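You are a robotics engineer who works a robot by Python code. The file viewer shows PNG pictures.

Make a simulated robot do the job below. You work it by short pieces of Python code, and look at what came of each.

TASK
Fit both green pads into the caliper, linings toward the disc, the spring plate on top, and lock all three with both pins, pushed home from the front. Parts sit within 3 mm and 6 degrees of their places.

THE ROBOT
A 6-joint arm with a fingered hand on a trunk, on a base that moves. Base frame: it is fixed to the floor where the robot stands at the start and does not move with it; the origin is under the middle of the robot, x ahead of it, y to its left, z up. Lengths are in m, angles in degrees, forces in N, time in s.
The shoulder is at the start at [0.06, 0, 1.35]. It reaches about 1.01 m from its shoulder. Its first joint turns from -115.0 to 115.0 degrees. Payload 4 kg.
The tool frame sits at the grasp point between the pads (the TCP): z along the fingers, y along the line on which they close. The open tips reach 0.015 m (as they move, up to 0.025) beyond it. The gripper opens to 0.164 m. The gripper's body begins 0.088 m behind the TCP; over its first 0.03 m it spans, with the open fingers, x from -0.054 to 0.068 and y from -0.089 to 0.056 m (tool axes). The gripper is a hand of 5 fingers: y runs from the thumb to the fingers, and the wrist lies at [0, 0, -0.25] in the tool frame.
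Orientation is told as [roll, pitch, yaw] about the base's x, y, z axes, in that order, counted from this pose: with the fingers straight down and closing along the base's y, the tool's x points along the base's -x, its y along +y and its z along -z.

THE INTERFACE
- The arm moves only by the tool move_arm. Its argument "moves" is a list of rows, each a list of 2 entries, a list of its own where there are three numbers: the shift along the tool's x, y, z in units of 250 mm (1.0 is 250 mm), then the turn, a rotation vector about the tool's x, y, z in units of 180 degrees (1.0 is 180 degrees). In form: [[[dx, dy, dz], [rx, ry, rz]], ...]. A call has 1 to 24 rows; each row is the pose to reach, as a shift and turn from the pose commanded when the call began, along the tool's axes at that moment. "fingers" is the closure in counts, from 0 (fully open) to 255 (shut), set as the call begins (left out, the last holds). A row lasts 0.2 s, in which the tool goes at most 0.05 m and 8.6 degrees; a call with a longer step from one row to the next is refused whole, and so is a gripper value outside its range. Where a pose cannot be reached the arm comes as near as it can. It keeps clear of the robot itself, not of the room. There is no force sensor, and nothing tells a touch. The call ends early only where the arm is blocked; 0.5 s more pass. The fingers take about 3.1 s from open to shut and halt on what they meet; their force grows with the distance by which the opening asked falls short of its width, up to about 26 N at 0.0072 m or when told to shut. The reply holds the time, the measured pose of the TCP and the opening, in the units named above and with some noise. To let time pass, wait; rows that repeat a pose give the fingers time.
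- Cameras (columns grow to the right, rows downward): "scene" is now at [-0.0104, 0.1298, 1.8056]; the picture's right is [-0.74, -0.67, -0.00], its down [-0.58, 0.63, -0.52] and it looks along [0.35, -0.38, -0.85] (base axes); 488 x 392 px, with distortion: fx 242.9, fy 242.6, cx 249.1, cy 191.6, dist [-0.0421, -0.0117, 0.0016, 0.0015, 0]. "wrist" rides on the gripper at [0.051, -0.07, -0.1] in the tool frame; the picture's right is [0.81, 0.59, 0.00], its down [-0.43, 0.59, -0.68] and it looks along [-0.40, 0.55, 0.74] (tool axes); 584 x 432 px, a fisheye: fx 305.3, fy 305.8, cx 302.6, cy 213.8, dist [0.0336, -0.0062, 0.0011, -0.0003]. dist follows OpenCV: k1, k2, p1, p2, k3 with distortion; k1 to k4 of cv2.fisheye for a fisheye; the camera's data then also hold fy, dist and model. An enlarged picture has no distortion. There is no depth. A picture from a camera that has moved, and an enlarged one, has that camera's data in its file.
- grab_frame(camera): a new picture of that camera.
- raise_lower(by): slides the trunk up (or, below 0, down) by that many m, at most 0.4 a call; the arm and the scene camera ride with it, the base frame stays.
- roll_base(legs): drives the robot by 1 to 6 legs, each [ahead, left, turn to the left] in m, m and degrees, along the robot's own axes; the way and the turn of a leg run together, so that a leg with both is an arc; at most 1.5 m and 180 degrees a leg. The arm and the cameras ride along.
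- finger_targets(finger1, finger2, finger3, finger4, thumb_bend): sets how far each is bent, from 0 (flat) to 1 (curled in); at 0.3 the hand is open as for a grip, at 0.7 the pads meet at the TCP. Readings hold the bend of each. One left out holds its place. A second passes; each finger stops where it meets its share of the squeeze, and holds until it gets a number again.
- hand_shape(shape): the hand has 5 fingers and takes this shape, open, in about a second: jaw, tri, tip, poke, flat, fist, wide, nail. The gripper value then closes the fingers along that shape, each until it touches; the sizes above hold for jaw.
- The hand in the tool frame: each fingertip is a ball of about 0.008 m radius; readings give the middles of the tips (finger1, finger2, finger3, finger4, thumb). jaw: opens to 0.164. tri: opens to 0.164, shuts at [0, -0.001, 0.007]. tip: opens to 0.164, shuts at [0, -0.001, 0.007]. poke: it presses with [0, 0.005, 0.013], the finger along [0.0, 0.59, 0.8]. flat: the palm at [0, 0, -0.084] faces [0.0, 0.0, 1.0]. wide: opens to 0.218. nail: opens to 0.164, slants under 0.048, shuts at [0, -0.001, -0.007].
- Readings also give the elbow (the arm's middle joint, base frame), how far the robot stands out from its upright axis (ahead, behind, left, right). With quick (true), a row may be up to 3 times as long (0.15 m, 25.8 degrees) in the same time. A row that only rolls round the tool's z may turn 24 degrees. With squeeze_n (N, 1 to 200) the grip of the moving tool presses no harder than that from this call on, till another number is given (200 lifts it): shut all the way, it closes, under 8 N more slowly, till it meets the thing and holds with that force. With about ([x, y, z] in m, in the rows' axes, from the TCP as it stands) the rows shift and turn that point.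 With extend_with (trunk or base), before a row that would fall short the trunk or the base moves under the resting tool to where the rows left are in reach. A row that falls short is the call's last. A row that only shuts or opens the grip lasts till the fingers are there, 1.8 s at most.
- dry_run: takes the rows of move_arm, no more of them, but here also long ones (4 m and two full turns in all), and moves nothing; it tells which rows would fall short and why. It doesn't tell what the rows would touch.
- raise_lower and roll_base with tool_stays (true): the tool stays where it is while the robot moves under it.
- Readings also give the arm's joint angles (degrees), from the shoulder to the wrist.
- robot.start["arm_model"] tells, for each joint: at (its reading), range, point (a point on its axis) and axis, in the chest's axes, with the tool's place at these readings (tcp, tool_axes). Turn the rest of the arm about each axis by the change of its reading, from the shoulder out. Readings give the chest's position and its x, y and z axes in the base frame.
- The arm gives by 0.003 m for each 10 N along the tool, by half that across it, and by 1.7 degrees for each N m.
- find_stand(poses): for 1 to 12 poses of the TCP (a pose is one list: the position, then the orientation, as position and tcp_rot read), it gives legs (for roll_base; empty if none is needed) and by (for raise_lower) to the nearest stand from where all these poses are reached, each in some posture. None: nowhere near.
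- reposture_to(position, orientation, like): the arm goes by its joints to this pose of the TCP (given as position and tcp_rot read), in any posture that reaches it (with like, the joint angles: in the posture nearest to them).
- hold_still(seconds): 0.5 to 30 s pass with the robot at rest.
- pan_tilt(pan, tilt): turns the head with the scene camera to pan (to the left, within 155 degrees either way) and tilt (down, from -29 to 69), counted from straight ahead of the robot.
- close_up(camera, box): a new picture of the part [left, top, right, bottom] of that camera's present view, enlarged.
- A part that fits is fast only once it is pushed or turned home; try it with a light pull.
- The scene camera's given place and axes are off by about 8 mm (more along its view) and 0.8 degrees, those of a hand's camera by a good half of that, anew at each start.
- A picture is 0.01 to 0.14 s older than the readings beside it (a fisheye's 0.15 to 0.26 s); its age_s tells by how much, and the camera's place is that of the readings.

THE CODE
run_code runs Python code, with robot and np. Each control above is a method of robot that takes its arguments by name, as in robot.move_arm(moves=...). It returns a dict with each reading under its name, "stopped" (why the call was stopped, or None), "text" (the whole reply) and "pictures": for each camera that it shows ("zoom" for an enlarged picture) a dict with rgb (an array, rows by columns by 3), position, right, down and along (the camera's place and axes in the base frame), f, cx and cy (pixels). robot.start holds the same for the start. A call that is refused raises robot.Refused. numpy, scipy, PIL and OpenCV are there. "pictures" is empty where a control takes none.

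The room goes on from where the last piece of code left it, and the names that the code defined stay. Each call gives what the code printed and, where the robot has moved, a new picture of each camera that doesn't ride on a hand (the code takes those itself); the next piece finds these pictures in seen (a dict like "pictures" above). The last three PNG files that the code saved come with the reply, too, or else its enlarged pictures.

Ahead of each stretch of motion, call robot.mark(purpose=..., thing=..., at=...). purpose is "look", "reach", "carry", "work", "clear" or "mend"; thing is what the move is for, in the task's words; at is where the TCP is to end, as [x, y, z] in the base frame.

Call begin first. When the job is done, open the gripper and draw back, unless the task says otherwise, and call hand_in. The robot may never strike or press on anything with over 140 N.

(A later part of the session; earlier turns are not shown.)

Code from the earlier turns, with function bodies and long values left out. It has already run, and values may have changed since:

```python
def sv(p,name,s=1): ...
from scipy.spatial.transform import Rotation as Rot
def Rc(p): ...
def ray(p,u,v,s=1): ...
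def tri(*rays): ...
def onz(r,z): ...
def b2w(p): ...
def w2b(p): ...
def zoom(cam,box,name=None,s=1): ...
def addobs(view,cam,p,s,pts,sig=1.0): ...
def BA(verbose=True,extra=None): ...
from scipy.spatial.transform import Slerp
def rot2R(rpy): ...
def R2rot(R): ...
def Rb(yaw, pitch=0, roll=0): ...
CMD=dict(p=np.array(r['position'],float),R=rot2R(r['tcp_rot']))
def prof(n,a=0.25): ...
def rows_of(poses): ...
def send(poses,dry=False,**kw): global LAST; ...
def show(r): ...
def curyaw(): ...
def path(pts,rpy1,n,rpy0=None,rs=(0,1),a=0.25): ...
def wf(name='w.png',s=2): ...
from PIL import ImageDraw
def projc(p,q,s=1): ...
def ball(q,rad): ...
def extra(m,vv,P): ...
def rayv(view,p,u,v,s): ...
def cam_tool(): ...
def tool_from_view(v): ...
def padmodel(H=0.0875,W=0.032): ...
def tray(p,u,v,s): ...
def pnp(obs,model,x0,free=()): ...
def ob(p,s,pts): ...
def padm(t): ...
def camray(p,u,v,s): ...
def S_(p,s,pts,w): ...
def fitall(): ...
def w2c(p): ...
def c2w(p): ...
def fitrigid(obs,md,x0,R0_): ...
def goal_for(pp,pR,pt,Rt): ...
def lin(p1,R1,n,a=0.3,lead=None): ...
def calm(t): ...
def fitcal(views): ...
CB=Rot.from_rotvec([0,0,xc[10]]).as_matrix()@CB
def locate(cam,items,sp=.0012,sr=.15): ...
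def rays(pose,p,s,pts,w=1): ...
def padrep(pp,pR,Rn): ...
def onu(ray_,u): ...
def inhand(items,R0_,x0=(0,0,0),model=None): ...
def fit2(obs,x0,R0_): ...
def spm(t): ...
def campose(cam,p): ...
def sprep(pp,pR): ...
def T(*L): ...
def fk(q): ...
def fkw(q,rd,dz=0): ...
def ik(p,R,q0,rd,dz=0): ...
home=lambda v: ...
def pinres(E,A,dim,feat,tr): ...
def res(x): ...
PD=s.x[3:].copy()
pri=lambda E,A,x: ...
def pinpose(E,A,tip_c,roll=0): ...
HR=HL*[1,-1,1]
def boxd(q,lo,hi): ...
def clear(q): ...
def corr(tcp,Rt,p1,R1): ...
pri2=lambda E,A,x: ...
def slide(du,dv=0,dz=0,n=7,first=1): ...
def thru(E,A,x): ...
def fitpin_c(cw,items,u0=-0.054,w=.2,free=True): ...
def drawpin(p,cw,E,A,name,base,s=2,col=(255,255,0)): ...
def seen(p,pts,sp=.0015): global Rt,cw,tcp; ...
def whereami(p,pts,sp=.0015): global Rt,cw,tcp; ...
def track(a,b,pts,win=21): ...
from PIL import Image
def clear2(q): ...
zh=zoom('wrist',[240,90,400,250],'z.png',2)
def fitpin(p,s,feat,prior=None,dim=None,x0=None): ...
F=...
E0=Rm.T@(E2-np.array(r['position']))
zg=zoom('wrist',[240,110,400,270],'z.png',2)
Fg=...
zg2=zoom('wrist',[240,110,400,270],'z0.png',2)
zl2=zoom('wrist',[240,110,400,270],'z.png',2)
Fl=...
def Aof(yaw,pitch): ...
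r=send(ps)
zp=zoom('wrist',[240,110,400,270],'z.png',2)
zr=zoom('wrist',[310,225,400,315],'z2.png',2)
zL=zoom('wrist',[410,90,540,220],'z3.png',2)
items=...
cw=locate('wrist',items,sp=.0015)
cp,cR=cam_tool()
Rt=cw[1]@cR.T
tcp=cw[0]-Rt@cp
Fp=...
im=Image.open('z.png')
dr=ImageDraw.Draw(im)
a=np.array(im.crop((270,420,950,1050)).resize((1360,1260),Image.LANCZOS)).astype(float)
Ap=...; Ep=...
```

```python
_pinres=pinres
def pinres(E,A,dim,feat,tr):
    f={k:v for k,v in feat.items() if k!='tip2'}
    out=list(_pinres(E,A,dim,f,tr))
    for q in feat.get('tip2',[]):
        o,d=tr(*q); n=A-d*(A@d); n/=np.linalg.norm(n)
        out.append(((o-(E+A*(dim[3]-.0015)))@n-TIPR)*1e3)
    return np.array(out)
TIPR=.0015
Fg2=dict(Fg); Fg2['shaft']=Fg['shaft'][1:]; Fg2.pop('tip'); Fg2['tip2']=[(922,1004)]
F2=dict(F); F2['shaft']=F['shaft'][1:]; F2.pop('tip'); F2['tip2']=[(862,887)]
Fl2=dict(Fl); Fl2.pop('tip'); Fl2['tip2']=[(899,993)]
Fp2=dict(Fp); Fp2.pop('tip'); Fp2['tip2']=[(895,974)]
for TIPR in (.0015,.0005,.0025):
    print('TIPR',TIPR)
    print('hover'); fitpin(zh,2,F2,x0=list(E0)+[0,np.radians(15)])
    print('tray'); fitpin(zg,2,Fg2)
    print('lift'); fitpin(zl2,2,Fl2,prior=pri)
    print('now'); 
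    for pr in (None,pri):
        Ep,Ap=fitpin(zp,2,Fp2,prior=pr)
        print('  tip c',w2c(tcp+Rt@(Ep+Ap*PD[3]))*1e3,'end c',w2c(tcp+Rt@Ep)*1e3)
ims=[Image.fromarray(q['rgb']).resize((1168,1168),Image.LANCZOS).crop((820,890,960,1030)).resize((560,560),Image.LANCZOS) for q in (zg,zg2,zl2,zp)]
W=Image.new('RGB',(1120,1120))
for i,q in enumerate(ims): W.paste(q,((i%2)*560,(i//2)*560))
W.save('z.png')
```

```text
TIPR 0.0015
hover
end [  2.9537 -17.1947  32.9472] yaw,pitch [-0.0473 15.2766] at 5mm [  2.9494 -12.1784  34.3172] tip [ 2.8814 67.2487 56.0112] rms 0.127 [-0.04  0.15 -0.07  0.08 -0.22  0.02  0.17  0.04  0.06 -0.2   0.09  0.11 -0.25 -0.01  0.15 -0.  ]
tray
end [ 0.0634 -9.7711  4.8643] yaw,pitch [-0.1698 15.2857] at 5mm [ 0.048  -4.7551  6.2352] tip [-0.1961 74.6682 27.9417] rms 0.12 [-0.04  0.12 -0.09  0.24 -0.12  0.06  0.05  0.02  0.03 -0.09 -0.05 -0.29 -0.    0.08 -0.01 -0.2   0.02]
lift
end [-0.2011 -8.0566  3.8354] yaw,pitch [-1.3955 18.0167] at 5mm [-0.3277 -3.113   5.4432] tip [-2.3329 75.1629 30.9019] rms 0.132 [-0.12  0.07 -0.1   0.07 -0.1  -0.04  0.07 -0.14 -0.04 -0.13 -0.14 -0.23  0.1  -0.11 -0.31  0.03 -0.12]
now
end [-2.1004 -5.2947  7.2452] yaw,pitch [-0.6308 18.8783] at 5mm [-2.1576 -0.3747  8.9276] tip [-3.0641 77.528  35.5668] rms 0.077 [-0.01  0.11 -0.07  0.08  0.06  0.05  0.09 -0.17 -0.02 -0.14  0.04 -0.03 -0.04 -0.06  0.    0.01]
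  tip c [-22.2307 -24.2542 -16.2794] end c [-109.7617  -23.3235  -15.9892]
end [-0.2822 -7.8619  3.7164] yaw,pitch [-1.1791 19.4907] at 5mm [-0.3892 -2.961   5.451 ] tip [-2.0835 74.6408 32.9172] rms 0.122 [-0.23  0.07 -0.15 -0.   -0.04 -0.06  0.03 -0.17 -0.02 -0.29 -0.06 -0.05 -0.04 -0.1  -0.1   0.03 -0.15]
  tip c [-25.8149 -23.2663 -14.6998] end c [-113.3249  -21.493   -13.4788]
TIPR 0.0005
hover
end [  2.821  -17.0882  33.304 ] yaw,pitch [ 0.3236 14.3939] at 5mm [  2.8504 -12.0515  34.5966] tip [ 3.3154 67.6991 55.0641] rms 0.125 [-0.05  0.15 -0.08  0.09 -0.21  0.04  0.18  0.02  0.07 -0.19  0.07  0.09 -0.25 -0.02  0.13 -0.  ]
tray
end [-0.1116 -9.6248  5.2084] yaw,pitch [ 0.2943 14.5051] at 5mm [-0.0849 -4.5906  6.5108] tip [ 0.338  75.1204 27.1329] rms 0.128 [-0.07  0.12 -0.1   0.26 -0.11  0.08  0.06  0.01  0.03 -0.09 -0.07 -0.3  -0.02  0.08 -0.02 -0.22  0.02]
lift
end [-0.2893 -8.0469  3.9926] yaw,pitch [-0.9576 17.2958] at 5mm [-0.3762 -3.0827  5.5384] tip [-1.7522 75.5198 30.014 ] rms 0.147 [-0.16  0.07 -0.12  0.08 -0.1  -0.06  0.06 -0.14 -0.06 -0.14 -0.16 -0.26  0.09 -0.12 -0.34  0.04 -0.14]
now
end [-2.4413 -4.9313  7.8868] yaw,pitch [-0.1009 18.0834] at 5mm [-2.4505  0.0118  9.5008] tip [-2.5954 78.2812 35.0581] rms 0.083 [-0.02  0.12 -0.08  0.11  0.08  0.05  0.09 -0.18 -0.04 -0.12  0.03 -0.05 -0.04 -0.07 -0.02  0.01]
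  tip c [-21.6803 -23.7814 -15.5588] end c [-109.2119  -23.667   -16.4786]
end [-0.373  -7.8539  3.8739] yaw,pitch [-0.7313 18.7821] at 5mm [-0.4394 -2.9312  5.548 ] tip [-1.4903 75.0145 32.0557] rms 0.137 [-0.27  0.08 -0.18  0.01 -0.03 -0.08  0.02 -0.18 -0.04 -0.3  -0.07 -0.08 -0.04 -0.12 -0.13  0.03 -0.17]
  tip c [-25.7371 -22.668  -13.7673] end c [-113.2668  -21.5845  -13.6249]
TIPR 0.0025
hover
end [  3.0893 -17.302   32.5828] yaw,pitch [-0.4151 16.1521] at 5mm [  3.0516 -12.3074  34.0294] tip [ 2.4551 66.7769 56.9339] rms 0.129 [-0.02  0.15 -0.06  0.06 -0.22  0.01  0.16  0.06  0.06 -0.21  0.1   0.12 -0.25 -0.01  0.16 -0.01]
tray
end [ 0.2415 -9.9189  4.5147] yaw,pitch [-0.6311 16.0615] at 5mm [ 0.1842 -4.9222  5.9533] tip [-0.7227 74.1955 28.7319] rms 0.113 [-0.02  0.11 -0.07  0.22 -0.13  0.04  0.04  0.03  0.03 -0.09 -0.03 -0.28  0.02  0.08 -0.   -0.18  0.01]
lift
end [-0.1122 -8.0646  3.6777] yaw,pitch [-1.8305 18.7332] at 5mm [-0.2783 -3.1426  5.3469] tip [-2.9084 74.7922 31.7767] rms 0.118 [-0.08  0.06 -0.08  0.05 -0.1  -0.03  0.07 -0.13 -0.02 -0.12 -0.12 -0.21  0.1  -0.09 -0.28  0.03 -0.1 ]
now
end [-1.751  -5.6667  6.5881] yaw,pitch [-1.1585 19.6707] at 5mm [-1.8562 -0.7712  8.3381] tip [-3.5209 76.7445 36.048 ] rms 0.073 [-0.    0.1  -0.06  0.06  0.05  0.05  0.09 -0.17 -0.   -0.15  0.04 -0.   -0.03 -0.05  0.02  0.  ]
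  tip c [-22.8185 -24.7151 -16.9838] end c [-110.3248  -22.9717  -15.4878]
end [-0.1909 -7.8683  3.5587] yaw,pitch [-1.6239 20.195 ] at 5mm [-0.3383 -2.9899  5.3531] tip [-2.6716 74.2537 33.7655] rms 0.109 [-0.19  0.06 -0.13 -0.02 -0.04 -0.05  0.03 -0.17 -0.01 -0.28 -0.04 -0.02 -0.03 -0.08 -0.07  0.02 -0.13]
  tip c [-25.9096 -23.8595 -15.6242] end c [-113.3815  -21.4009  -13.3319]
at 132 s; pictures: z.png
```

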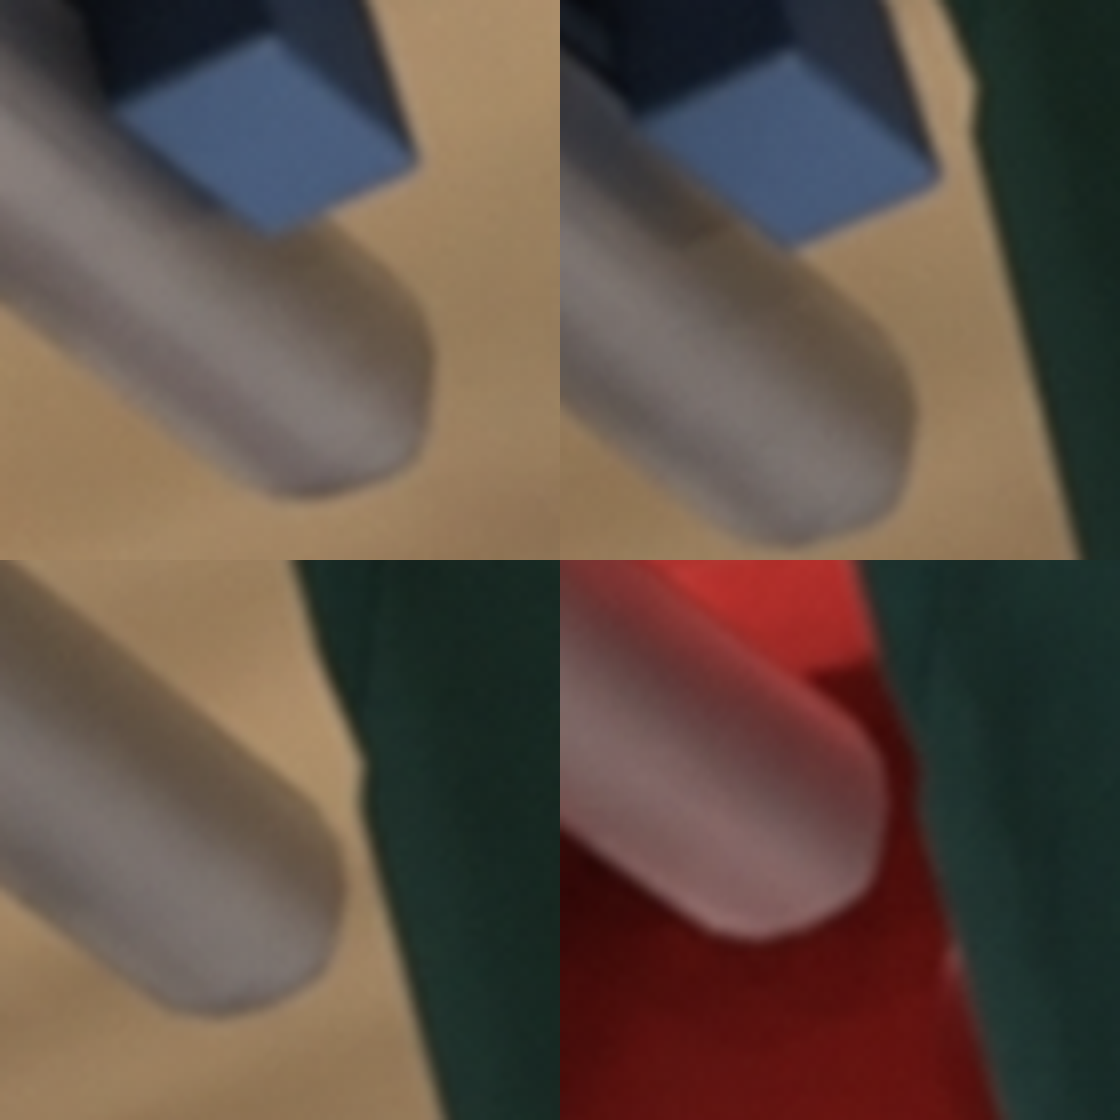

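```python
TIPR=.0014
pri3=lambda E,A,x:[((E+A*.006)[0]+.0003)/.0004*.2]
Ep,Ap=fitpin(zp,2,Fp2,prior=pri3)
print('  tip c',w2c(tcp+Rt@(Ep+Ap*PD[3]))*1e3,'end c',w2c(tcp+Rt@Ep)*1e3)
p1,R1=pinpose(Ep,Ap,HR+[-0.0025,0,0])
pc,Rc_=corr(tcp,Rt,p1,R1)
print(CB.T@(pc-CMD['p'])*1e3,np.degrees(CB.T@Rot.from_matrix(Rc_@CMD['R'].T).as_rotvec()))
sl=Slerp([0,1],Rot.from_matrix([CMD['R'],Rc_])); d=CB.T@(pc-CMD['p']); ps=[]
for s in prof(4,.3):
    q=min(1,s/.6); ps.append((CMD['p']+CB@[d[0]*s,d[1]*q,d[2]*q],sl(q).as_matrix()))
robot.mark(purpose='carry',thing='second pin',at=[float(x) for x in pc])
r=send(ps)
zp1=zoom('wrist',[240,110,400,270],'z.png',2)
zr1=zoom('wrist',[310,225,400,315],'z2.png',2)
zL1=zoom('wrist',[410,90,540,220],'z3.png',2)
```

```text
end [-0.4676 -7.6127  4.0739] yaw,pitch [-1.0813 19.3609] at 5mm [-0.5657 -2.7076  5.7974] tip [-2.1195 74.9588 33.0886] rms 0.117 [-0.21  0.07 -0.15  0.01 -0.03 -0.05  0.03 -0.18 -0.03 -0.28 -0.05 -0.05 -0.04 -0.1  -0.09  0.03 -0.14]
  tip c [-25.4588 -23.3025 -14.7601] end c [-112.9742  -21.6796  -13.7365]
[8.8834 0.5927 0.7084] [ 0.321  -0.673   1.0604]
t 133.4 stopped None pos_b [ 0.703  -0.1197  0.9995] err mm [0.  0.4 0. ] rot err [-0.23  0.37  0.16] grip 0.018 joints [-8.7, 7.7, 0.0, 118.5, -3.5, 34.7, 9.2] chest [0.0627, -0.2245, 1.0987]
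at 133 s; pictures: scene, z.png, z2.png, z3.png
```

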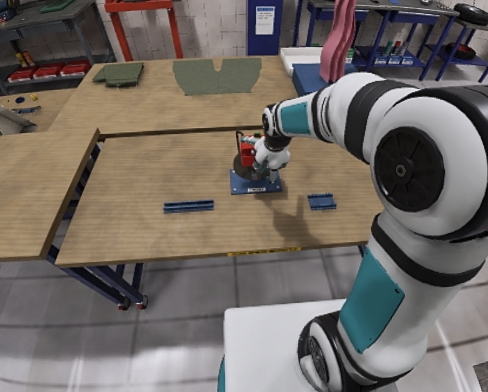

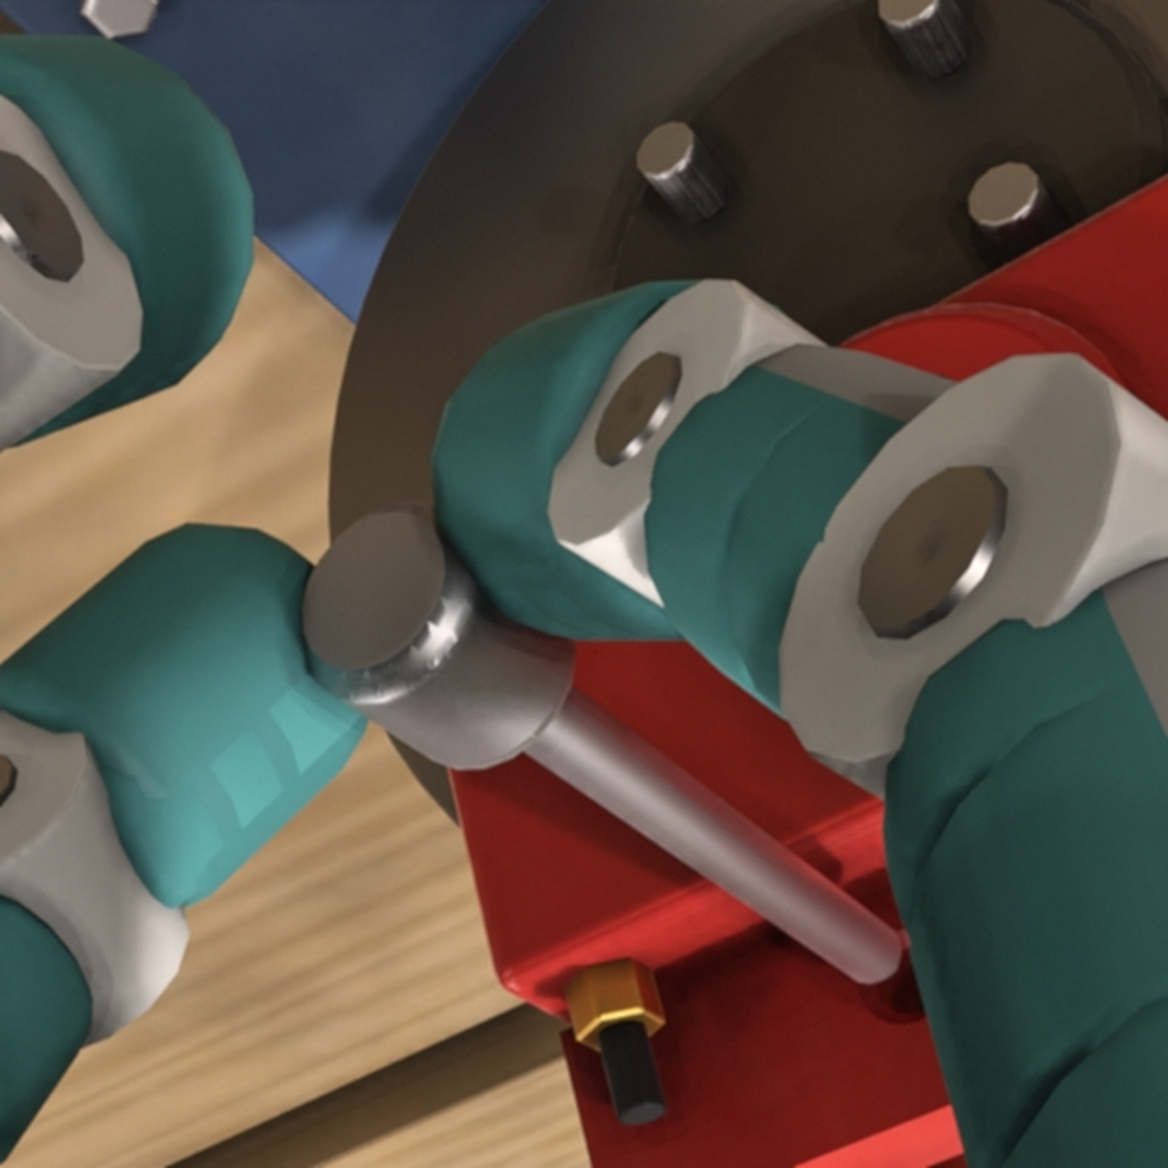

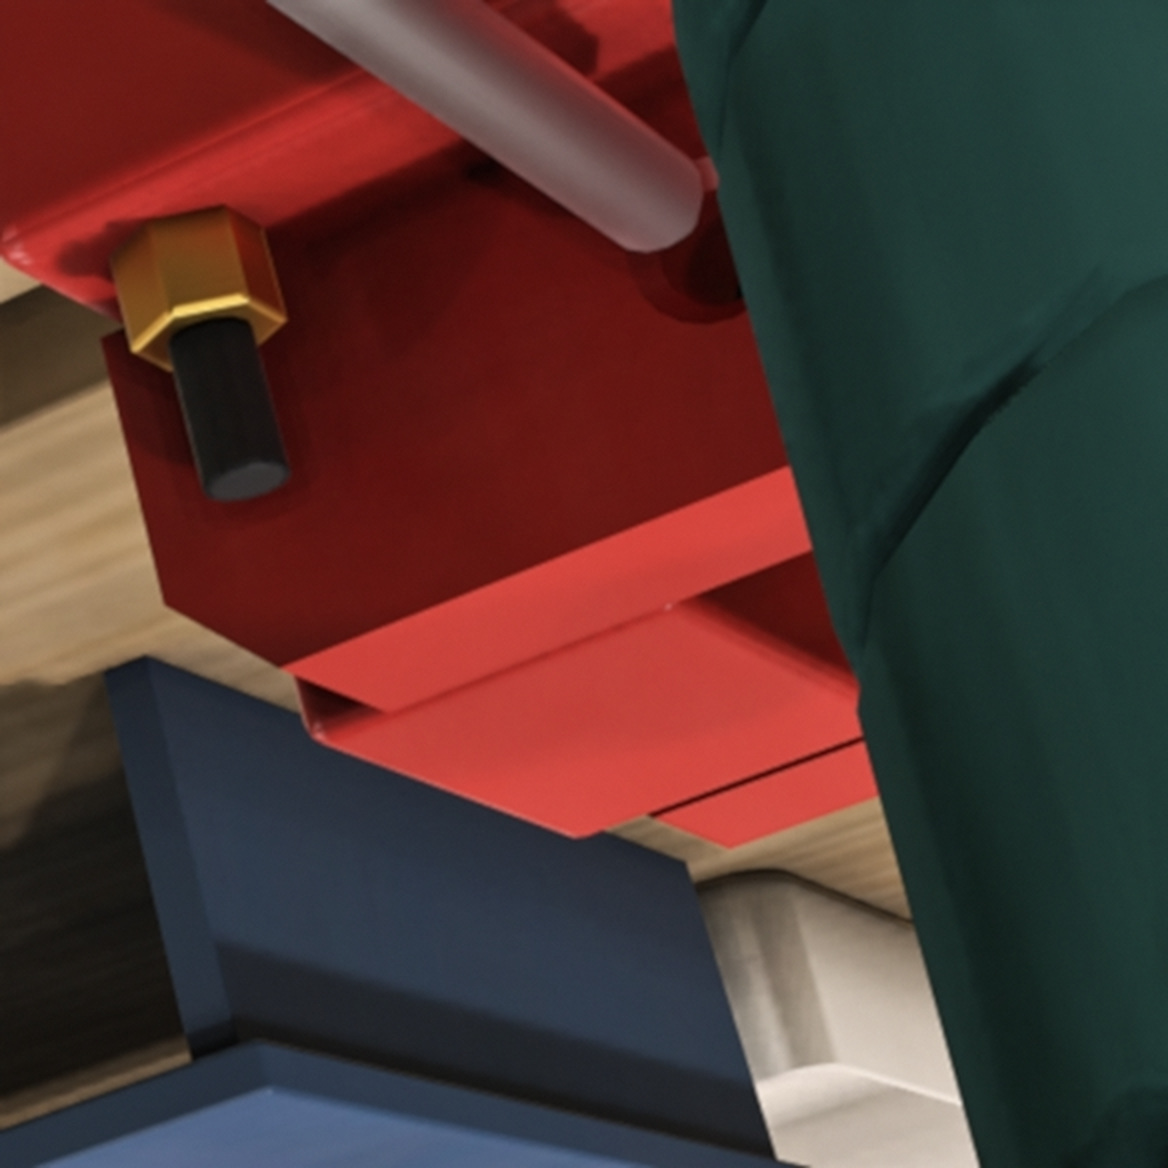

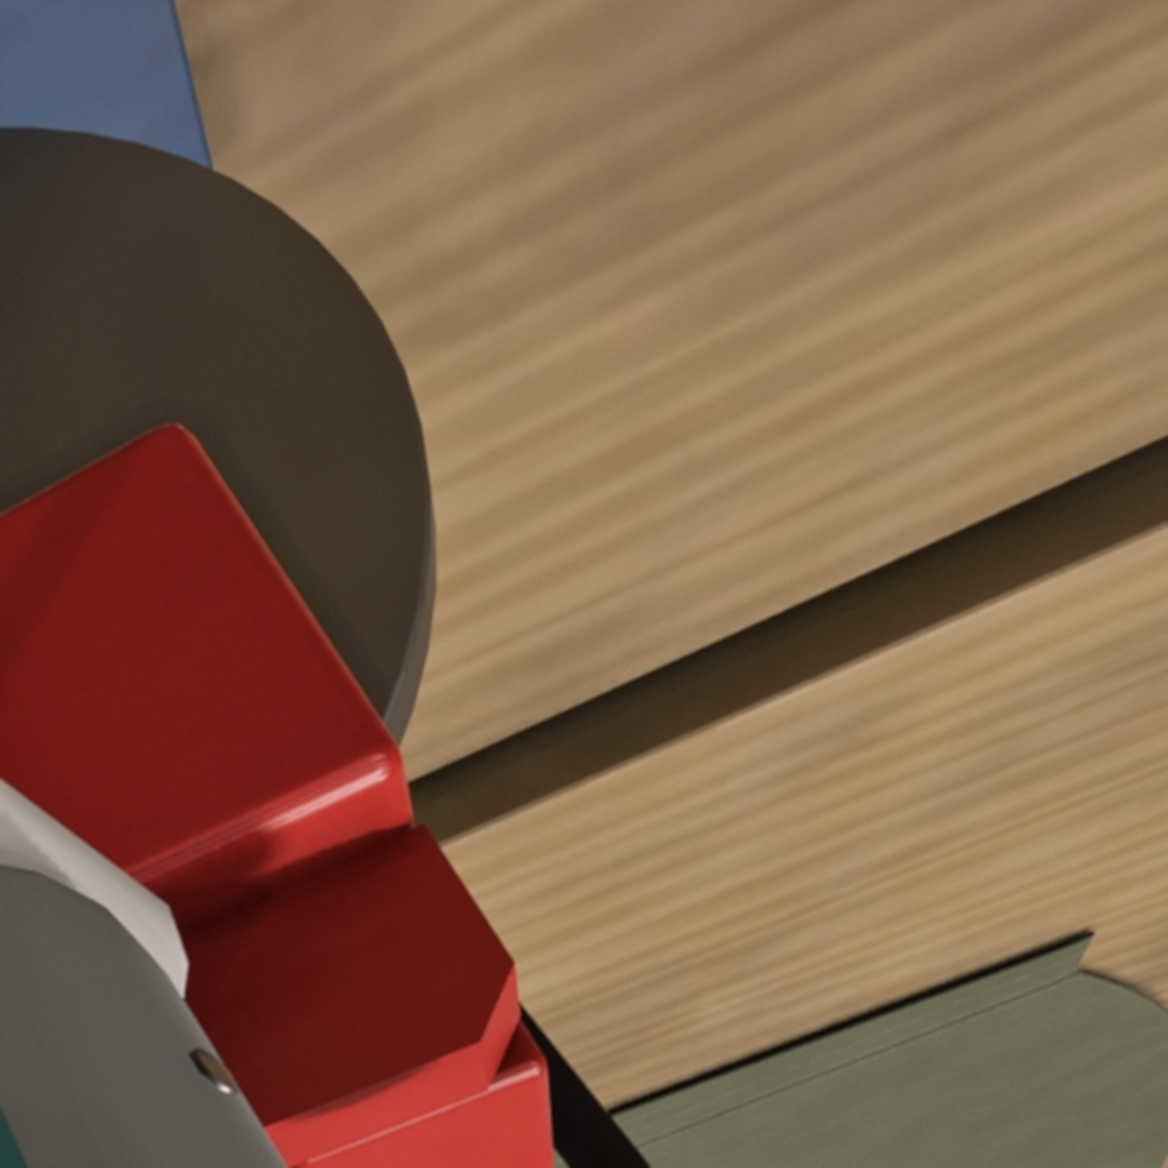

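```python
items=[(zr1,2,{'nip':(249,479),'fR0':(166,603),'fR1':(281,667),'fR2':(387,713),'rR2':(650,814),'rR1':(730,848)}),(zL1,2,{'fL0':(514,964),'fL1':(478,1043),'fL2':(487,1089)})]
cw=locate('wrist',items,sp=.0015)
Rt=cw[1]@cR.T; tcp=cw[0]-Rt@cp
print('tcp seen',w2c(tcp)*1e3,'cmd',w2c(CMD['p'])*1e3,'read',w2c(np.array(r['position']))*1e3,'rot',np.degrees(CB.T@Rot.from_matrix(Rt@CMD['R'].T).as_rotvec()))
print('  tip c',w2c(tcp+Rt@(Ep+Ap*PD[3]))*1e3,'end c',w2c(tcp+Rt@Ep)*1e3)
drawpin(zr1,cw,tcp+Rt@Ep,Rt@Ap,'z3.png','z2.png')
a=np.array(Image.open('z3.png').crop((480,40,880,440)).resize((1000,1000),Image.LANCZOS)).astype(float)
Image.fromarray((255*(a/255)**.6).astype(np.uint8)).save('z3.png')
```

```text
wrist shift [-0.6  0.1  0.5] [-0.1  -0.09 -0.05] res px [1.3 0.8 1.5 1.4 1.2 0.8 0.4 1.2 0.1]
tcp seen [-98.962  -20.7705  -6.724 ] cmd [-98.4941 -20.4673  -5.0022] read [-98.4737 -20.0305  -4.9838] rot [-0.3402  0.4454  0.071 ]
  tip c [-17.2856 -21.2783 -13.5707] end c [-104.8205  -21.3557  -13.0567]
at 133 s; pictures: z3.png
```

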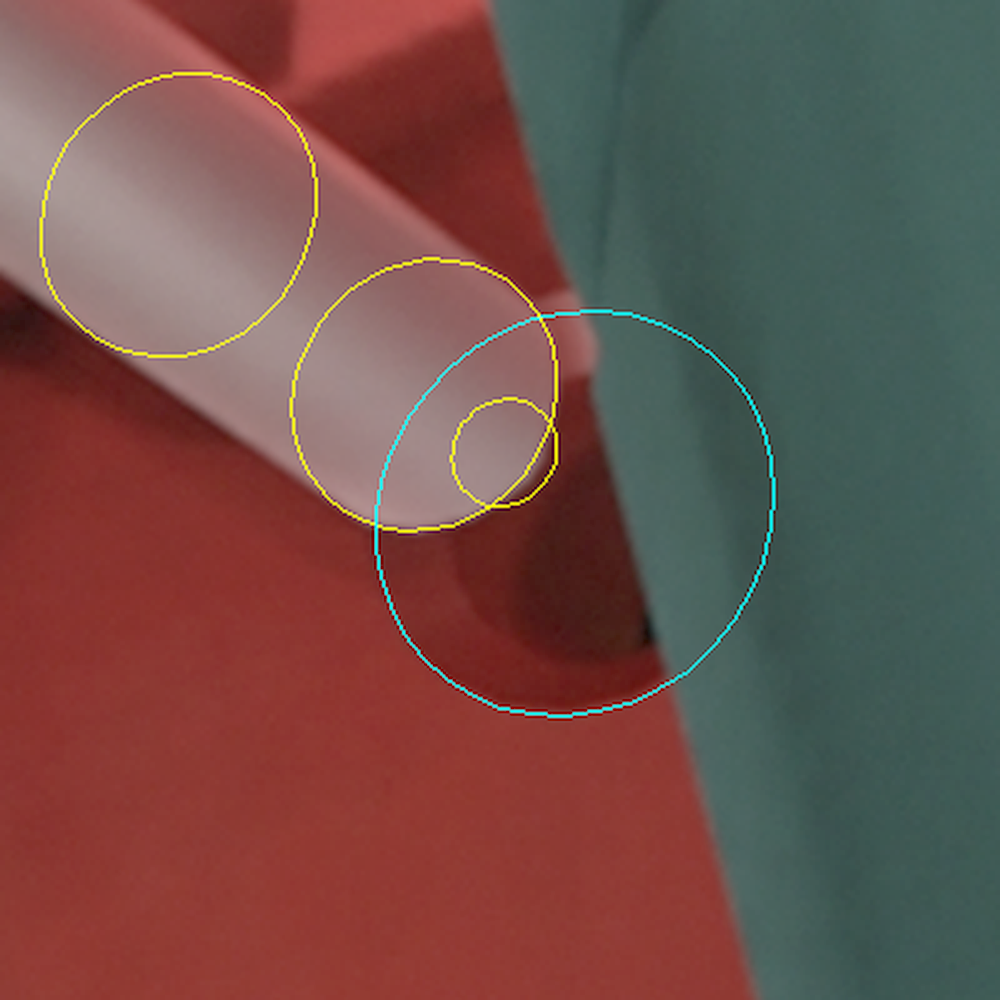

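```python
ps=slide(0.029,0.0001,0.0003,n=9)
robot.mark(purpose='work',thing='second pin',at=[float(x) for x in ps[-1][0]])
r=send(ps); print(r['bend'],r['fingertips'])
zp2=zoom('wrist',[240,110,400,270],'z.png',2)
zr2=zoom('wrist',[290,200,400,310],'z2.png',2)
zL2=zoom('wrist',[410,90,540,220],'z3.png',2)
print(track(zp1,zp2,{'end':(375,590),'rim':(520,745)}))
```

```text
t 135.4 stopped None pos_b [ 0.731  -0.1192  0.9991] err mm [-1.   0.3 -0.7] rot err [-0.13  0.37  0.16] grip 0.018 joints [-8.1, 11.8, 0.0, 113.2, -3.1, 35.9, 8.3] chest [0.0629, -0.2245, 1.0987]
[0.68, 0.0, 0.0, 0.66, 0.58] [[0.0125, -0.0018, 0.0089], [0.0679, 0.0952, -0.0115], [-0.0686, 0.0957, -0.0109], [-0.0132, -0.0035, 0.0091], [-0.0009, -0.0333, 0.0058]]
{'end': (260.20001220703125, 557.4000244140625), 'rim': (520.5, 743.4000244140625)}
at 135 s; pictures: scene, z.png, z2.png, z3.png
```

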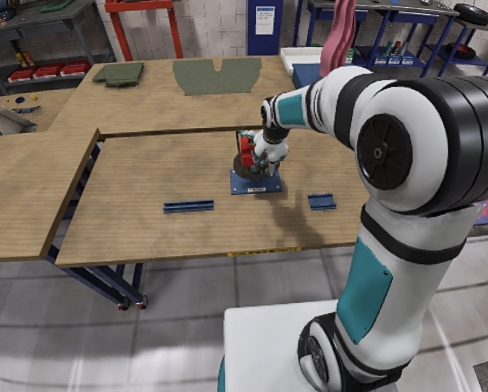

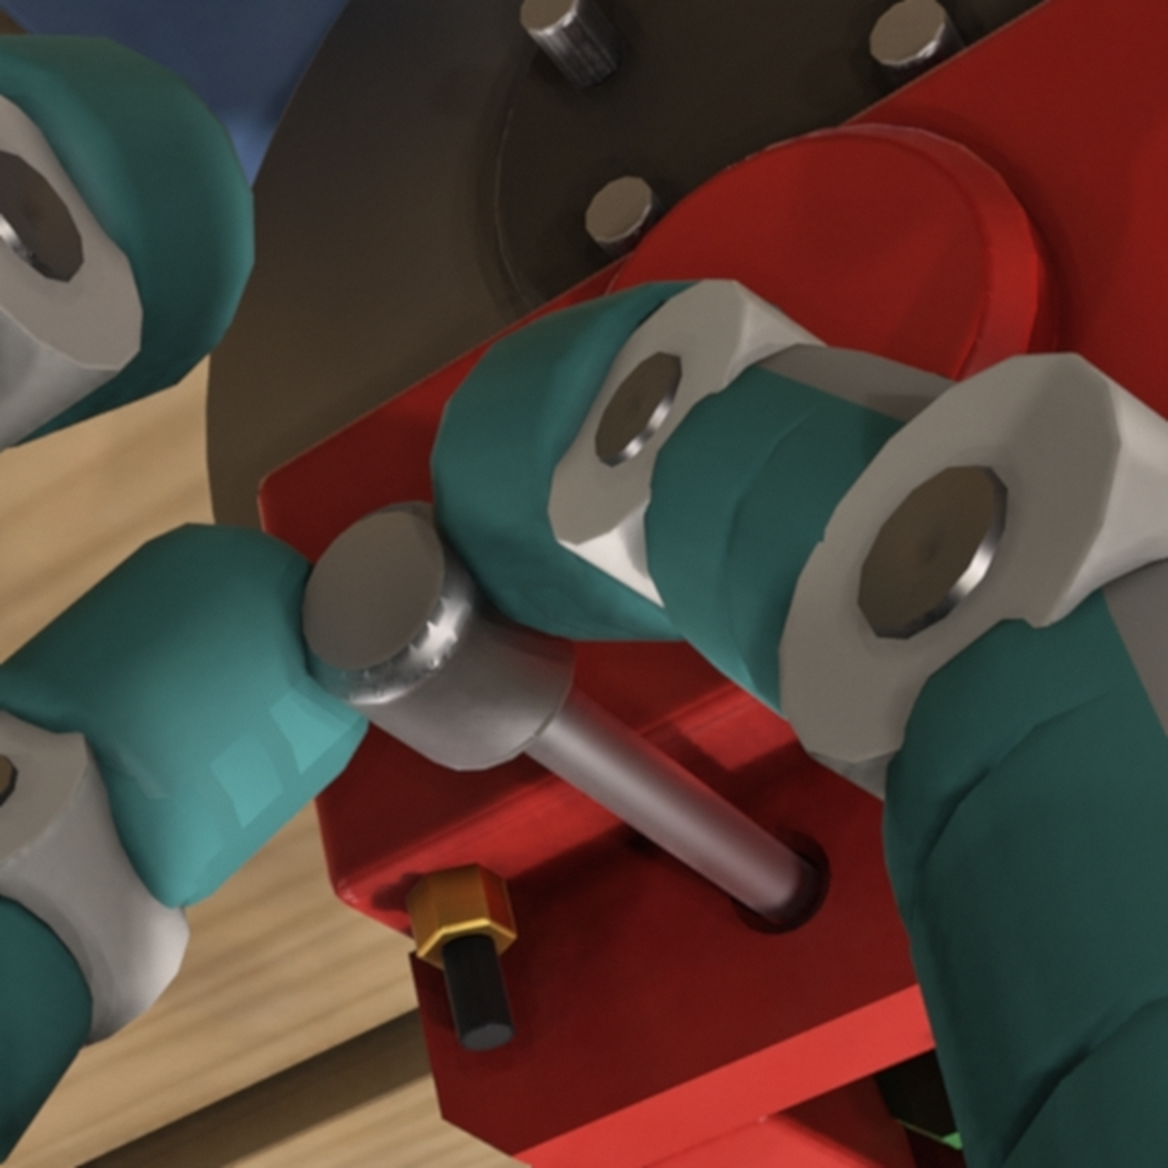

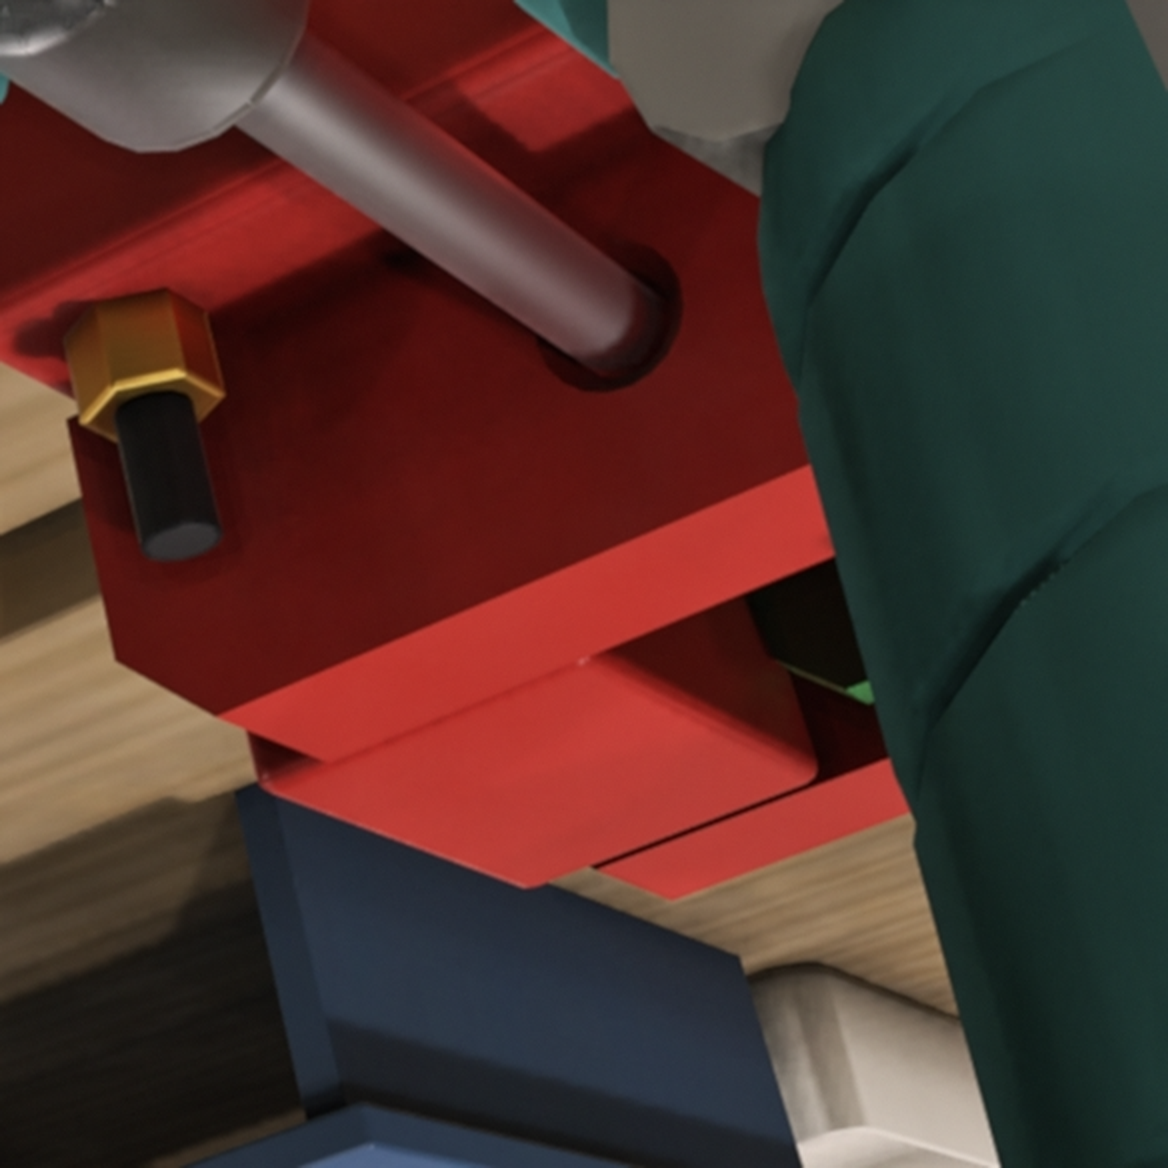

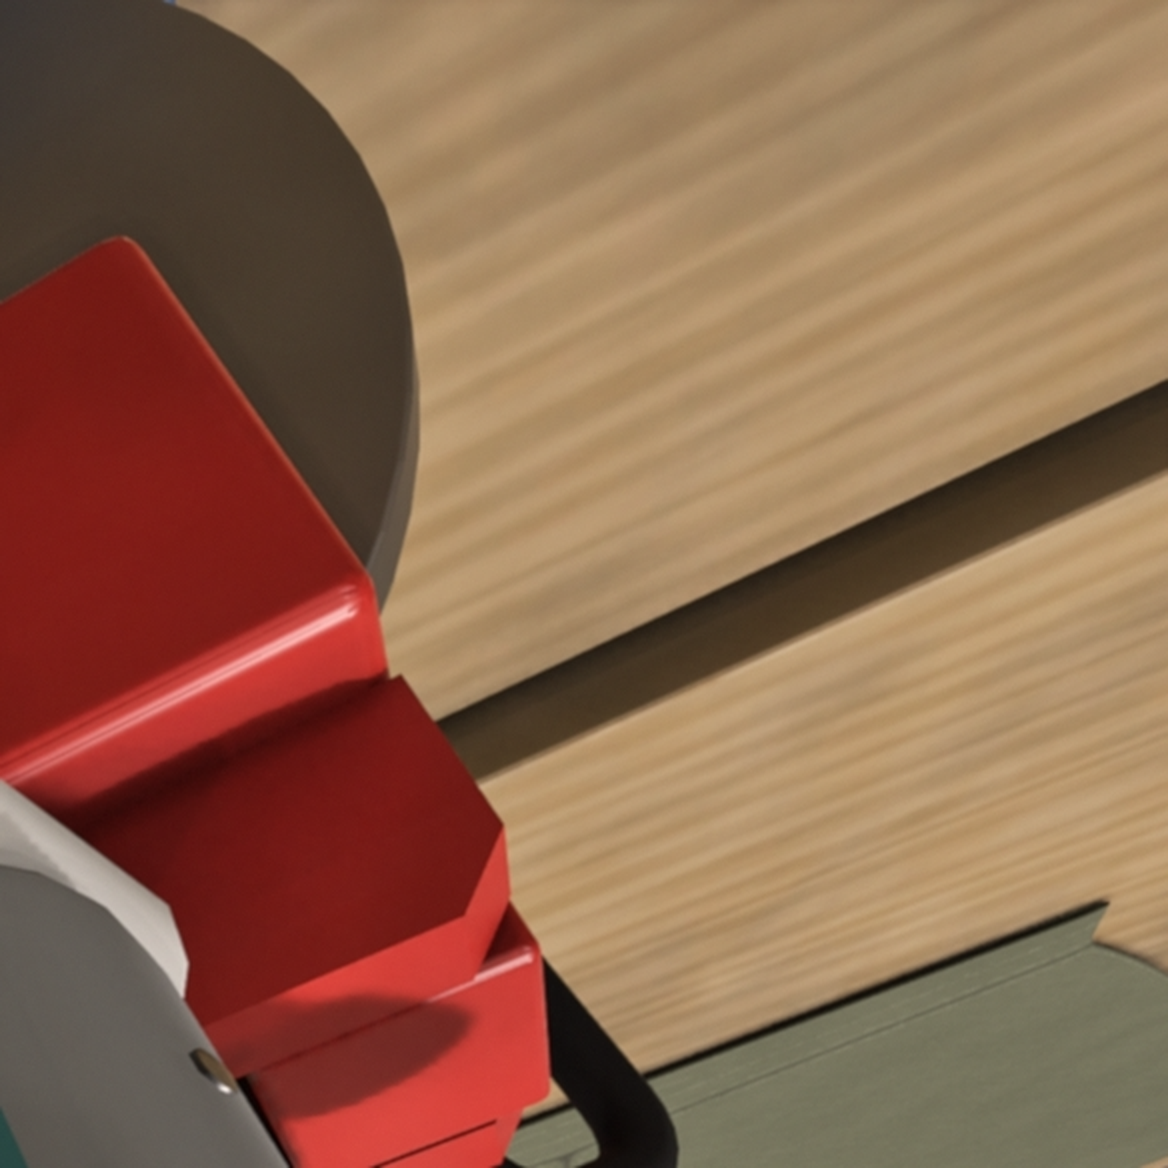

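```python
ps=slide(0.010,0.0,0.0003,n=4)
robot.mark(purpose='work',thing='second pin',at=[float(x) for x in ps[-1][0]])
r=send(ps); print(r['bend'],r['fingertips'])
zp3=zoom('wrist',[240,110,400,270],'z.png',2)
zr3=zoom('wrist',[290,200,400,310],'z2.png',2)
zL3=zoom('wrist',[410,90,540,220],'z3.png',2)
```

```text
t 136.7 stopped None pos_b [ 0.7423 -0.1186  1.    ] err mm [ 0.3  0.7 -0.1] rot err [-0.23  0.47  0.16] grip 0.0164 joints [-8.0, 13.2, 0.0, 111.3, -3.0, 36.6, 8.1] chest [0.0625, -0.2244, 1.0987]
[0.67, 0.0, 0.0, 0.66, 0.58] [[0.0117, -0.004, 0.0085], [0.0679, 0.0952, -0.0115], [-0.0686, 0.0957, -0.0109], [-0.0135, -0.0041, 0.0096], [-0.0009, -0.0333, 0.0058]]
at 137 s; pictures: scene, z.png, z2.png, z3.png
```

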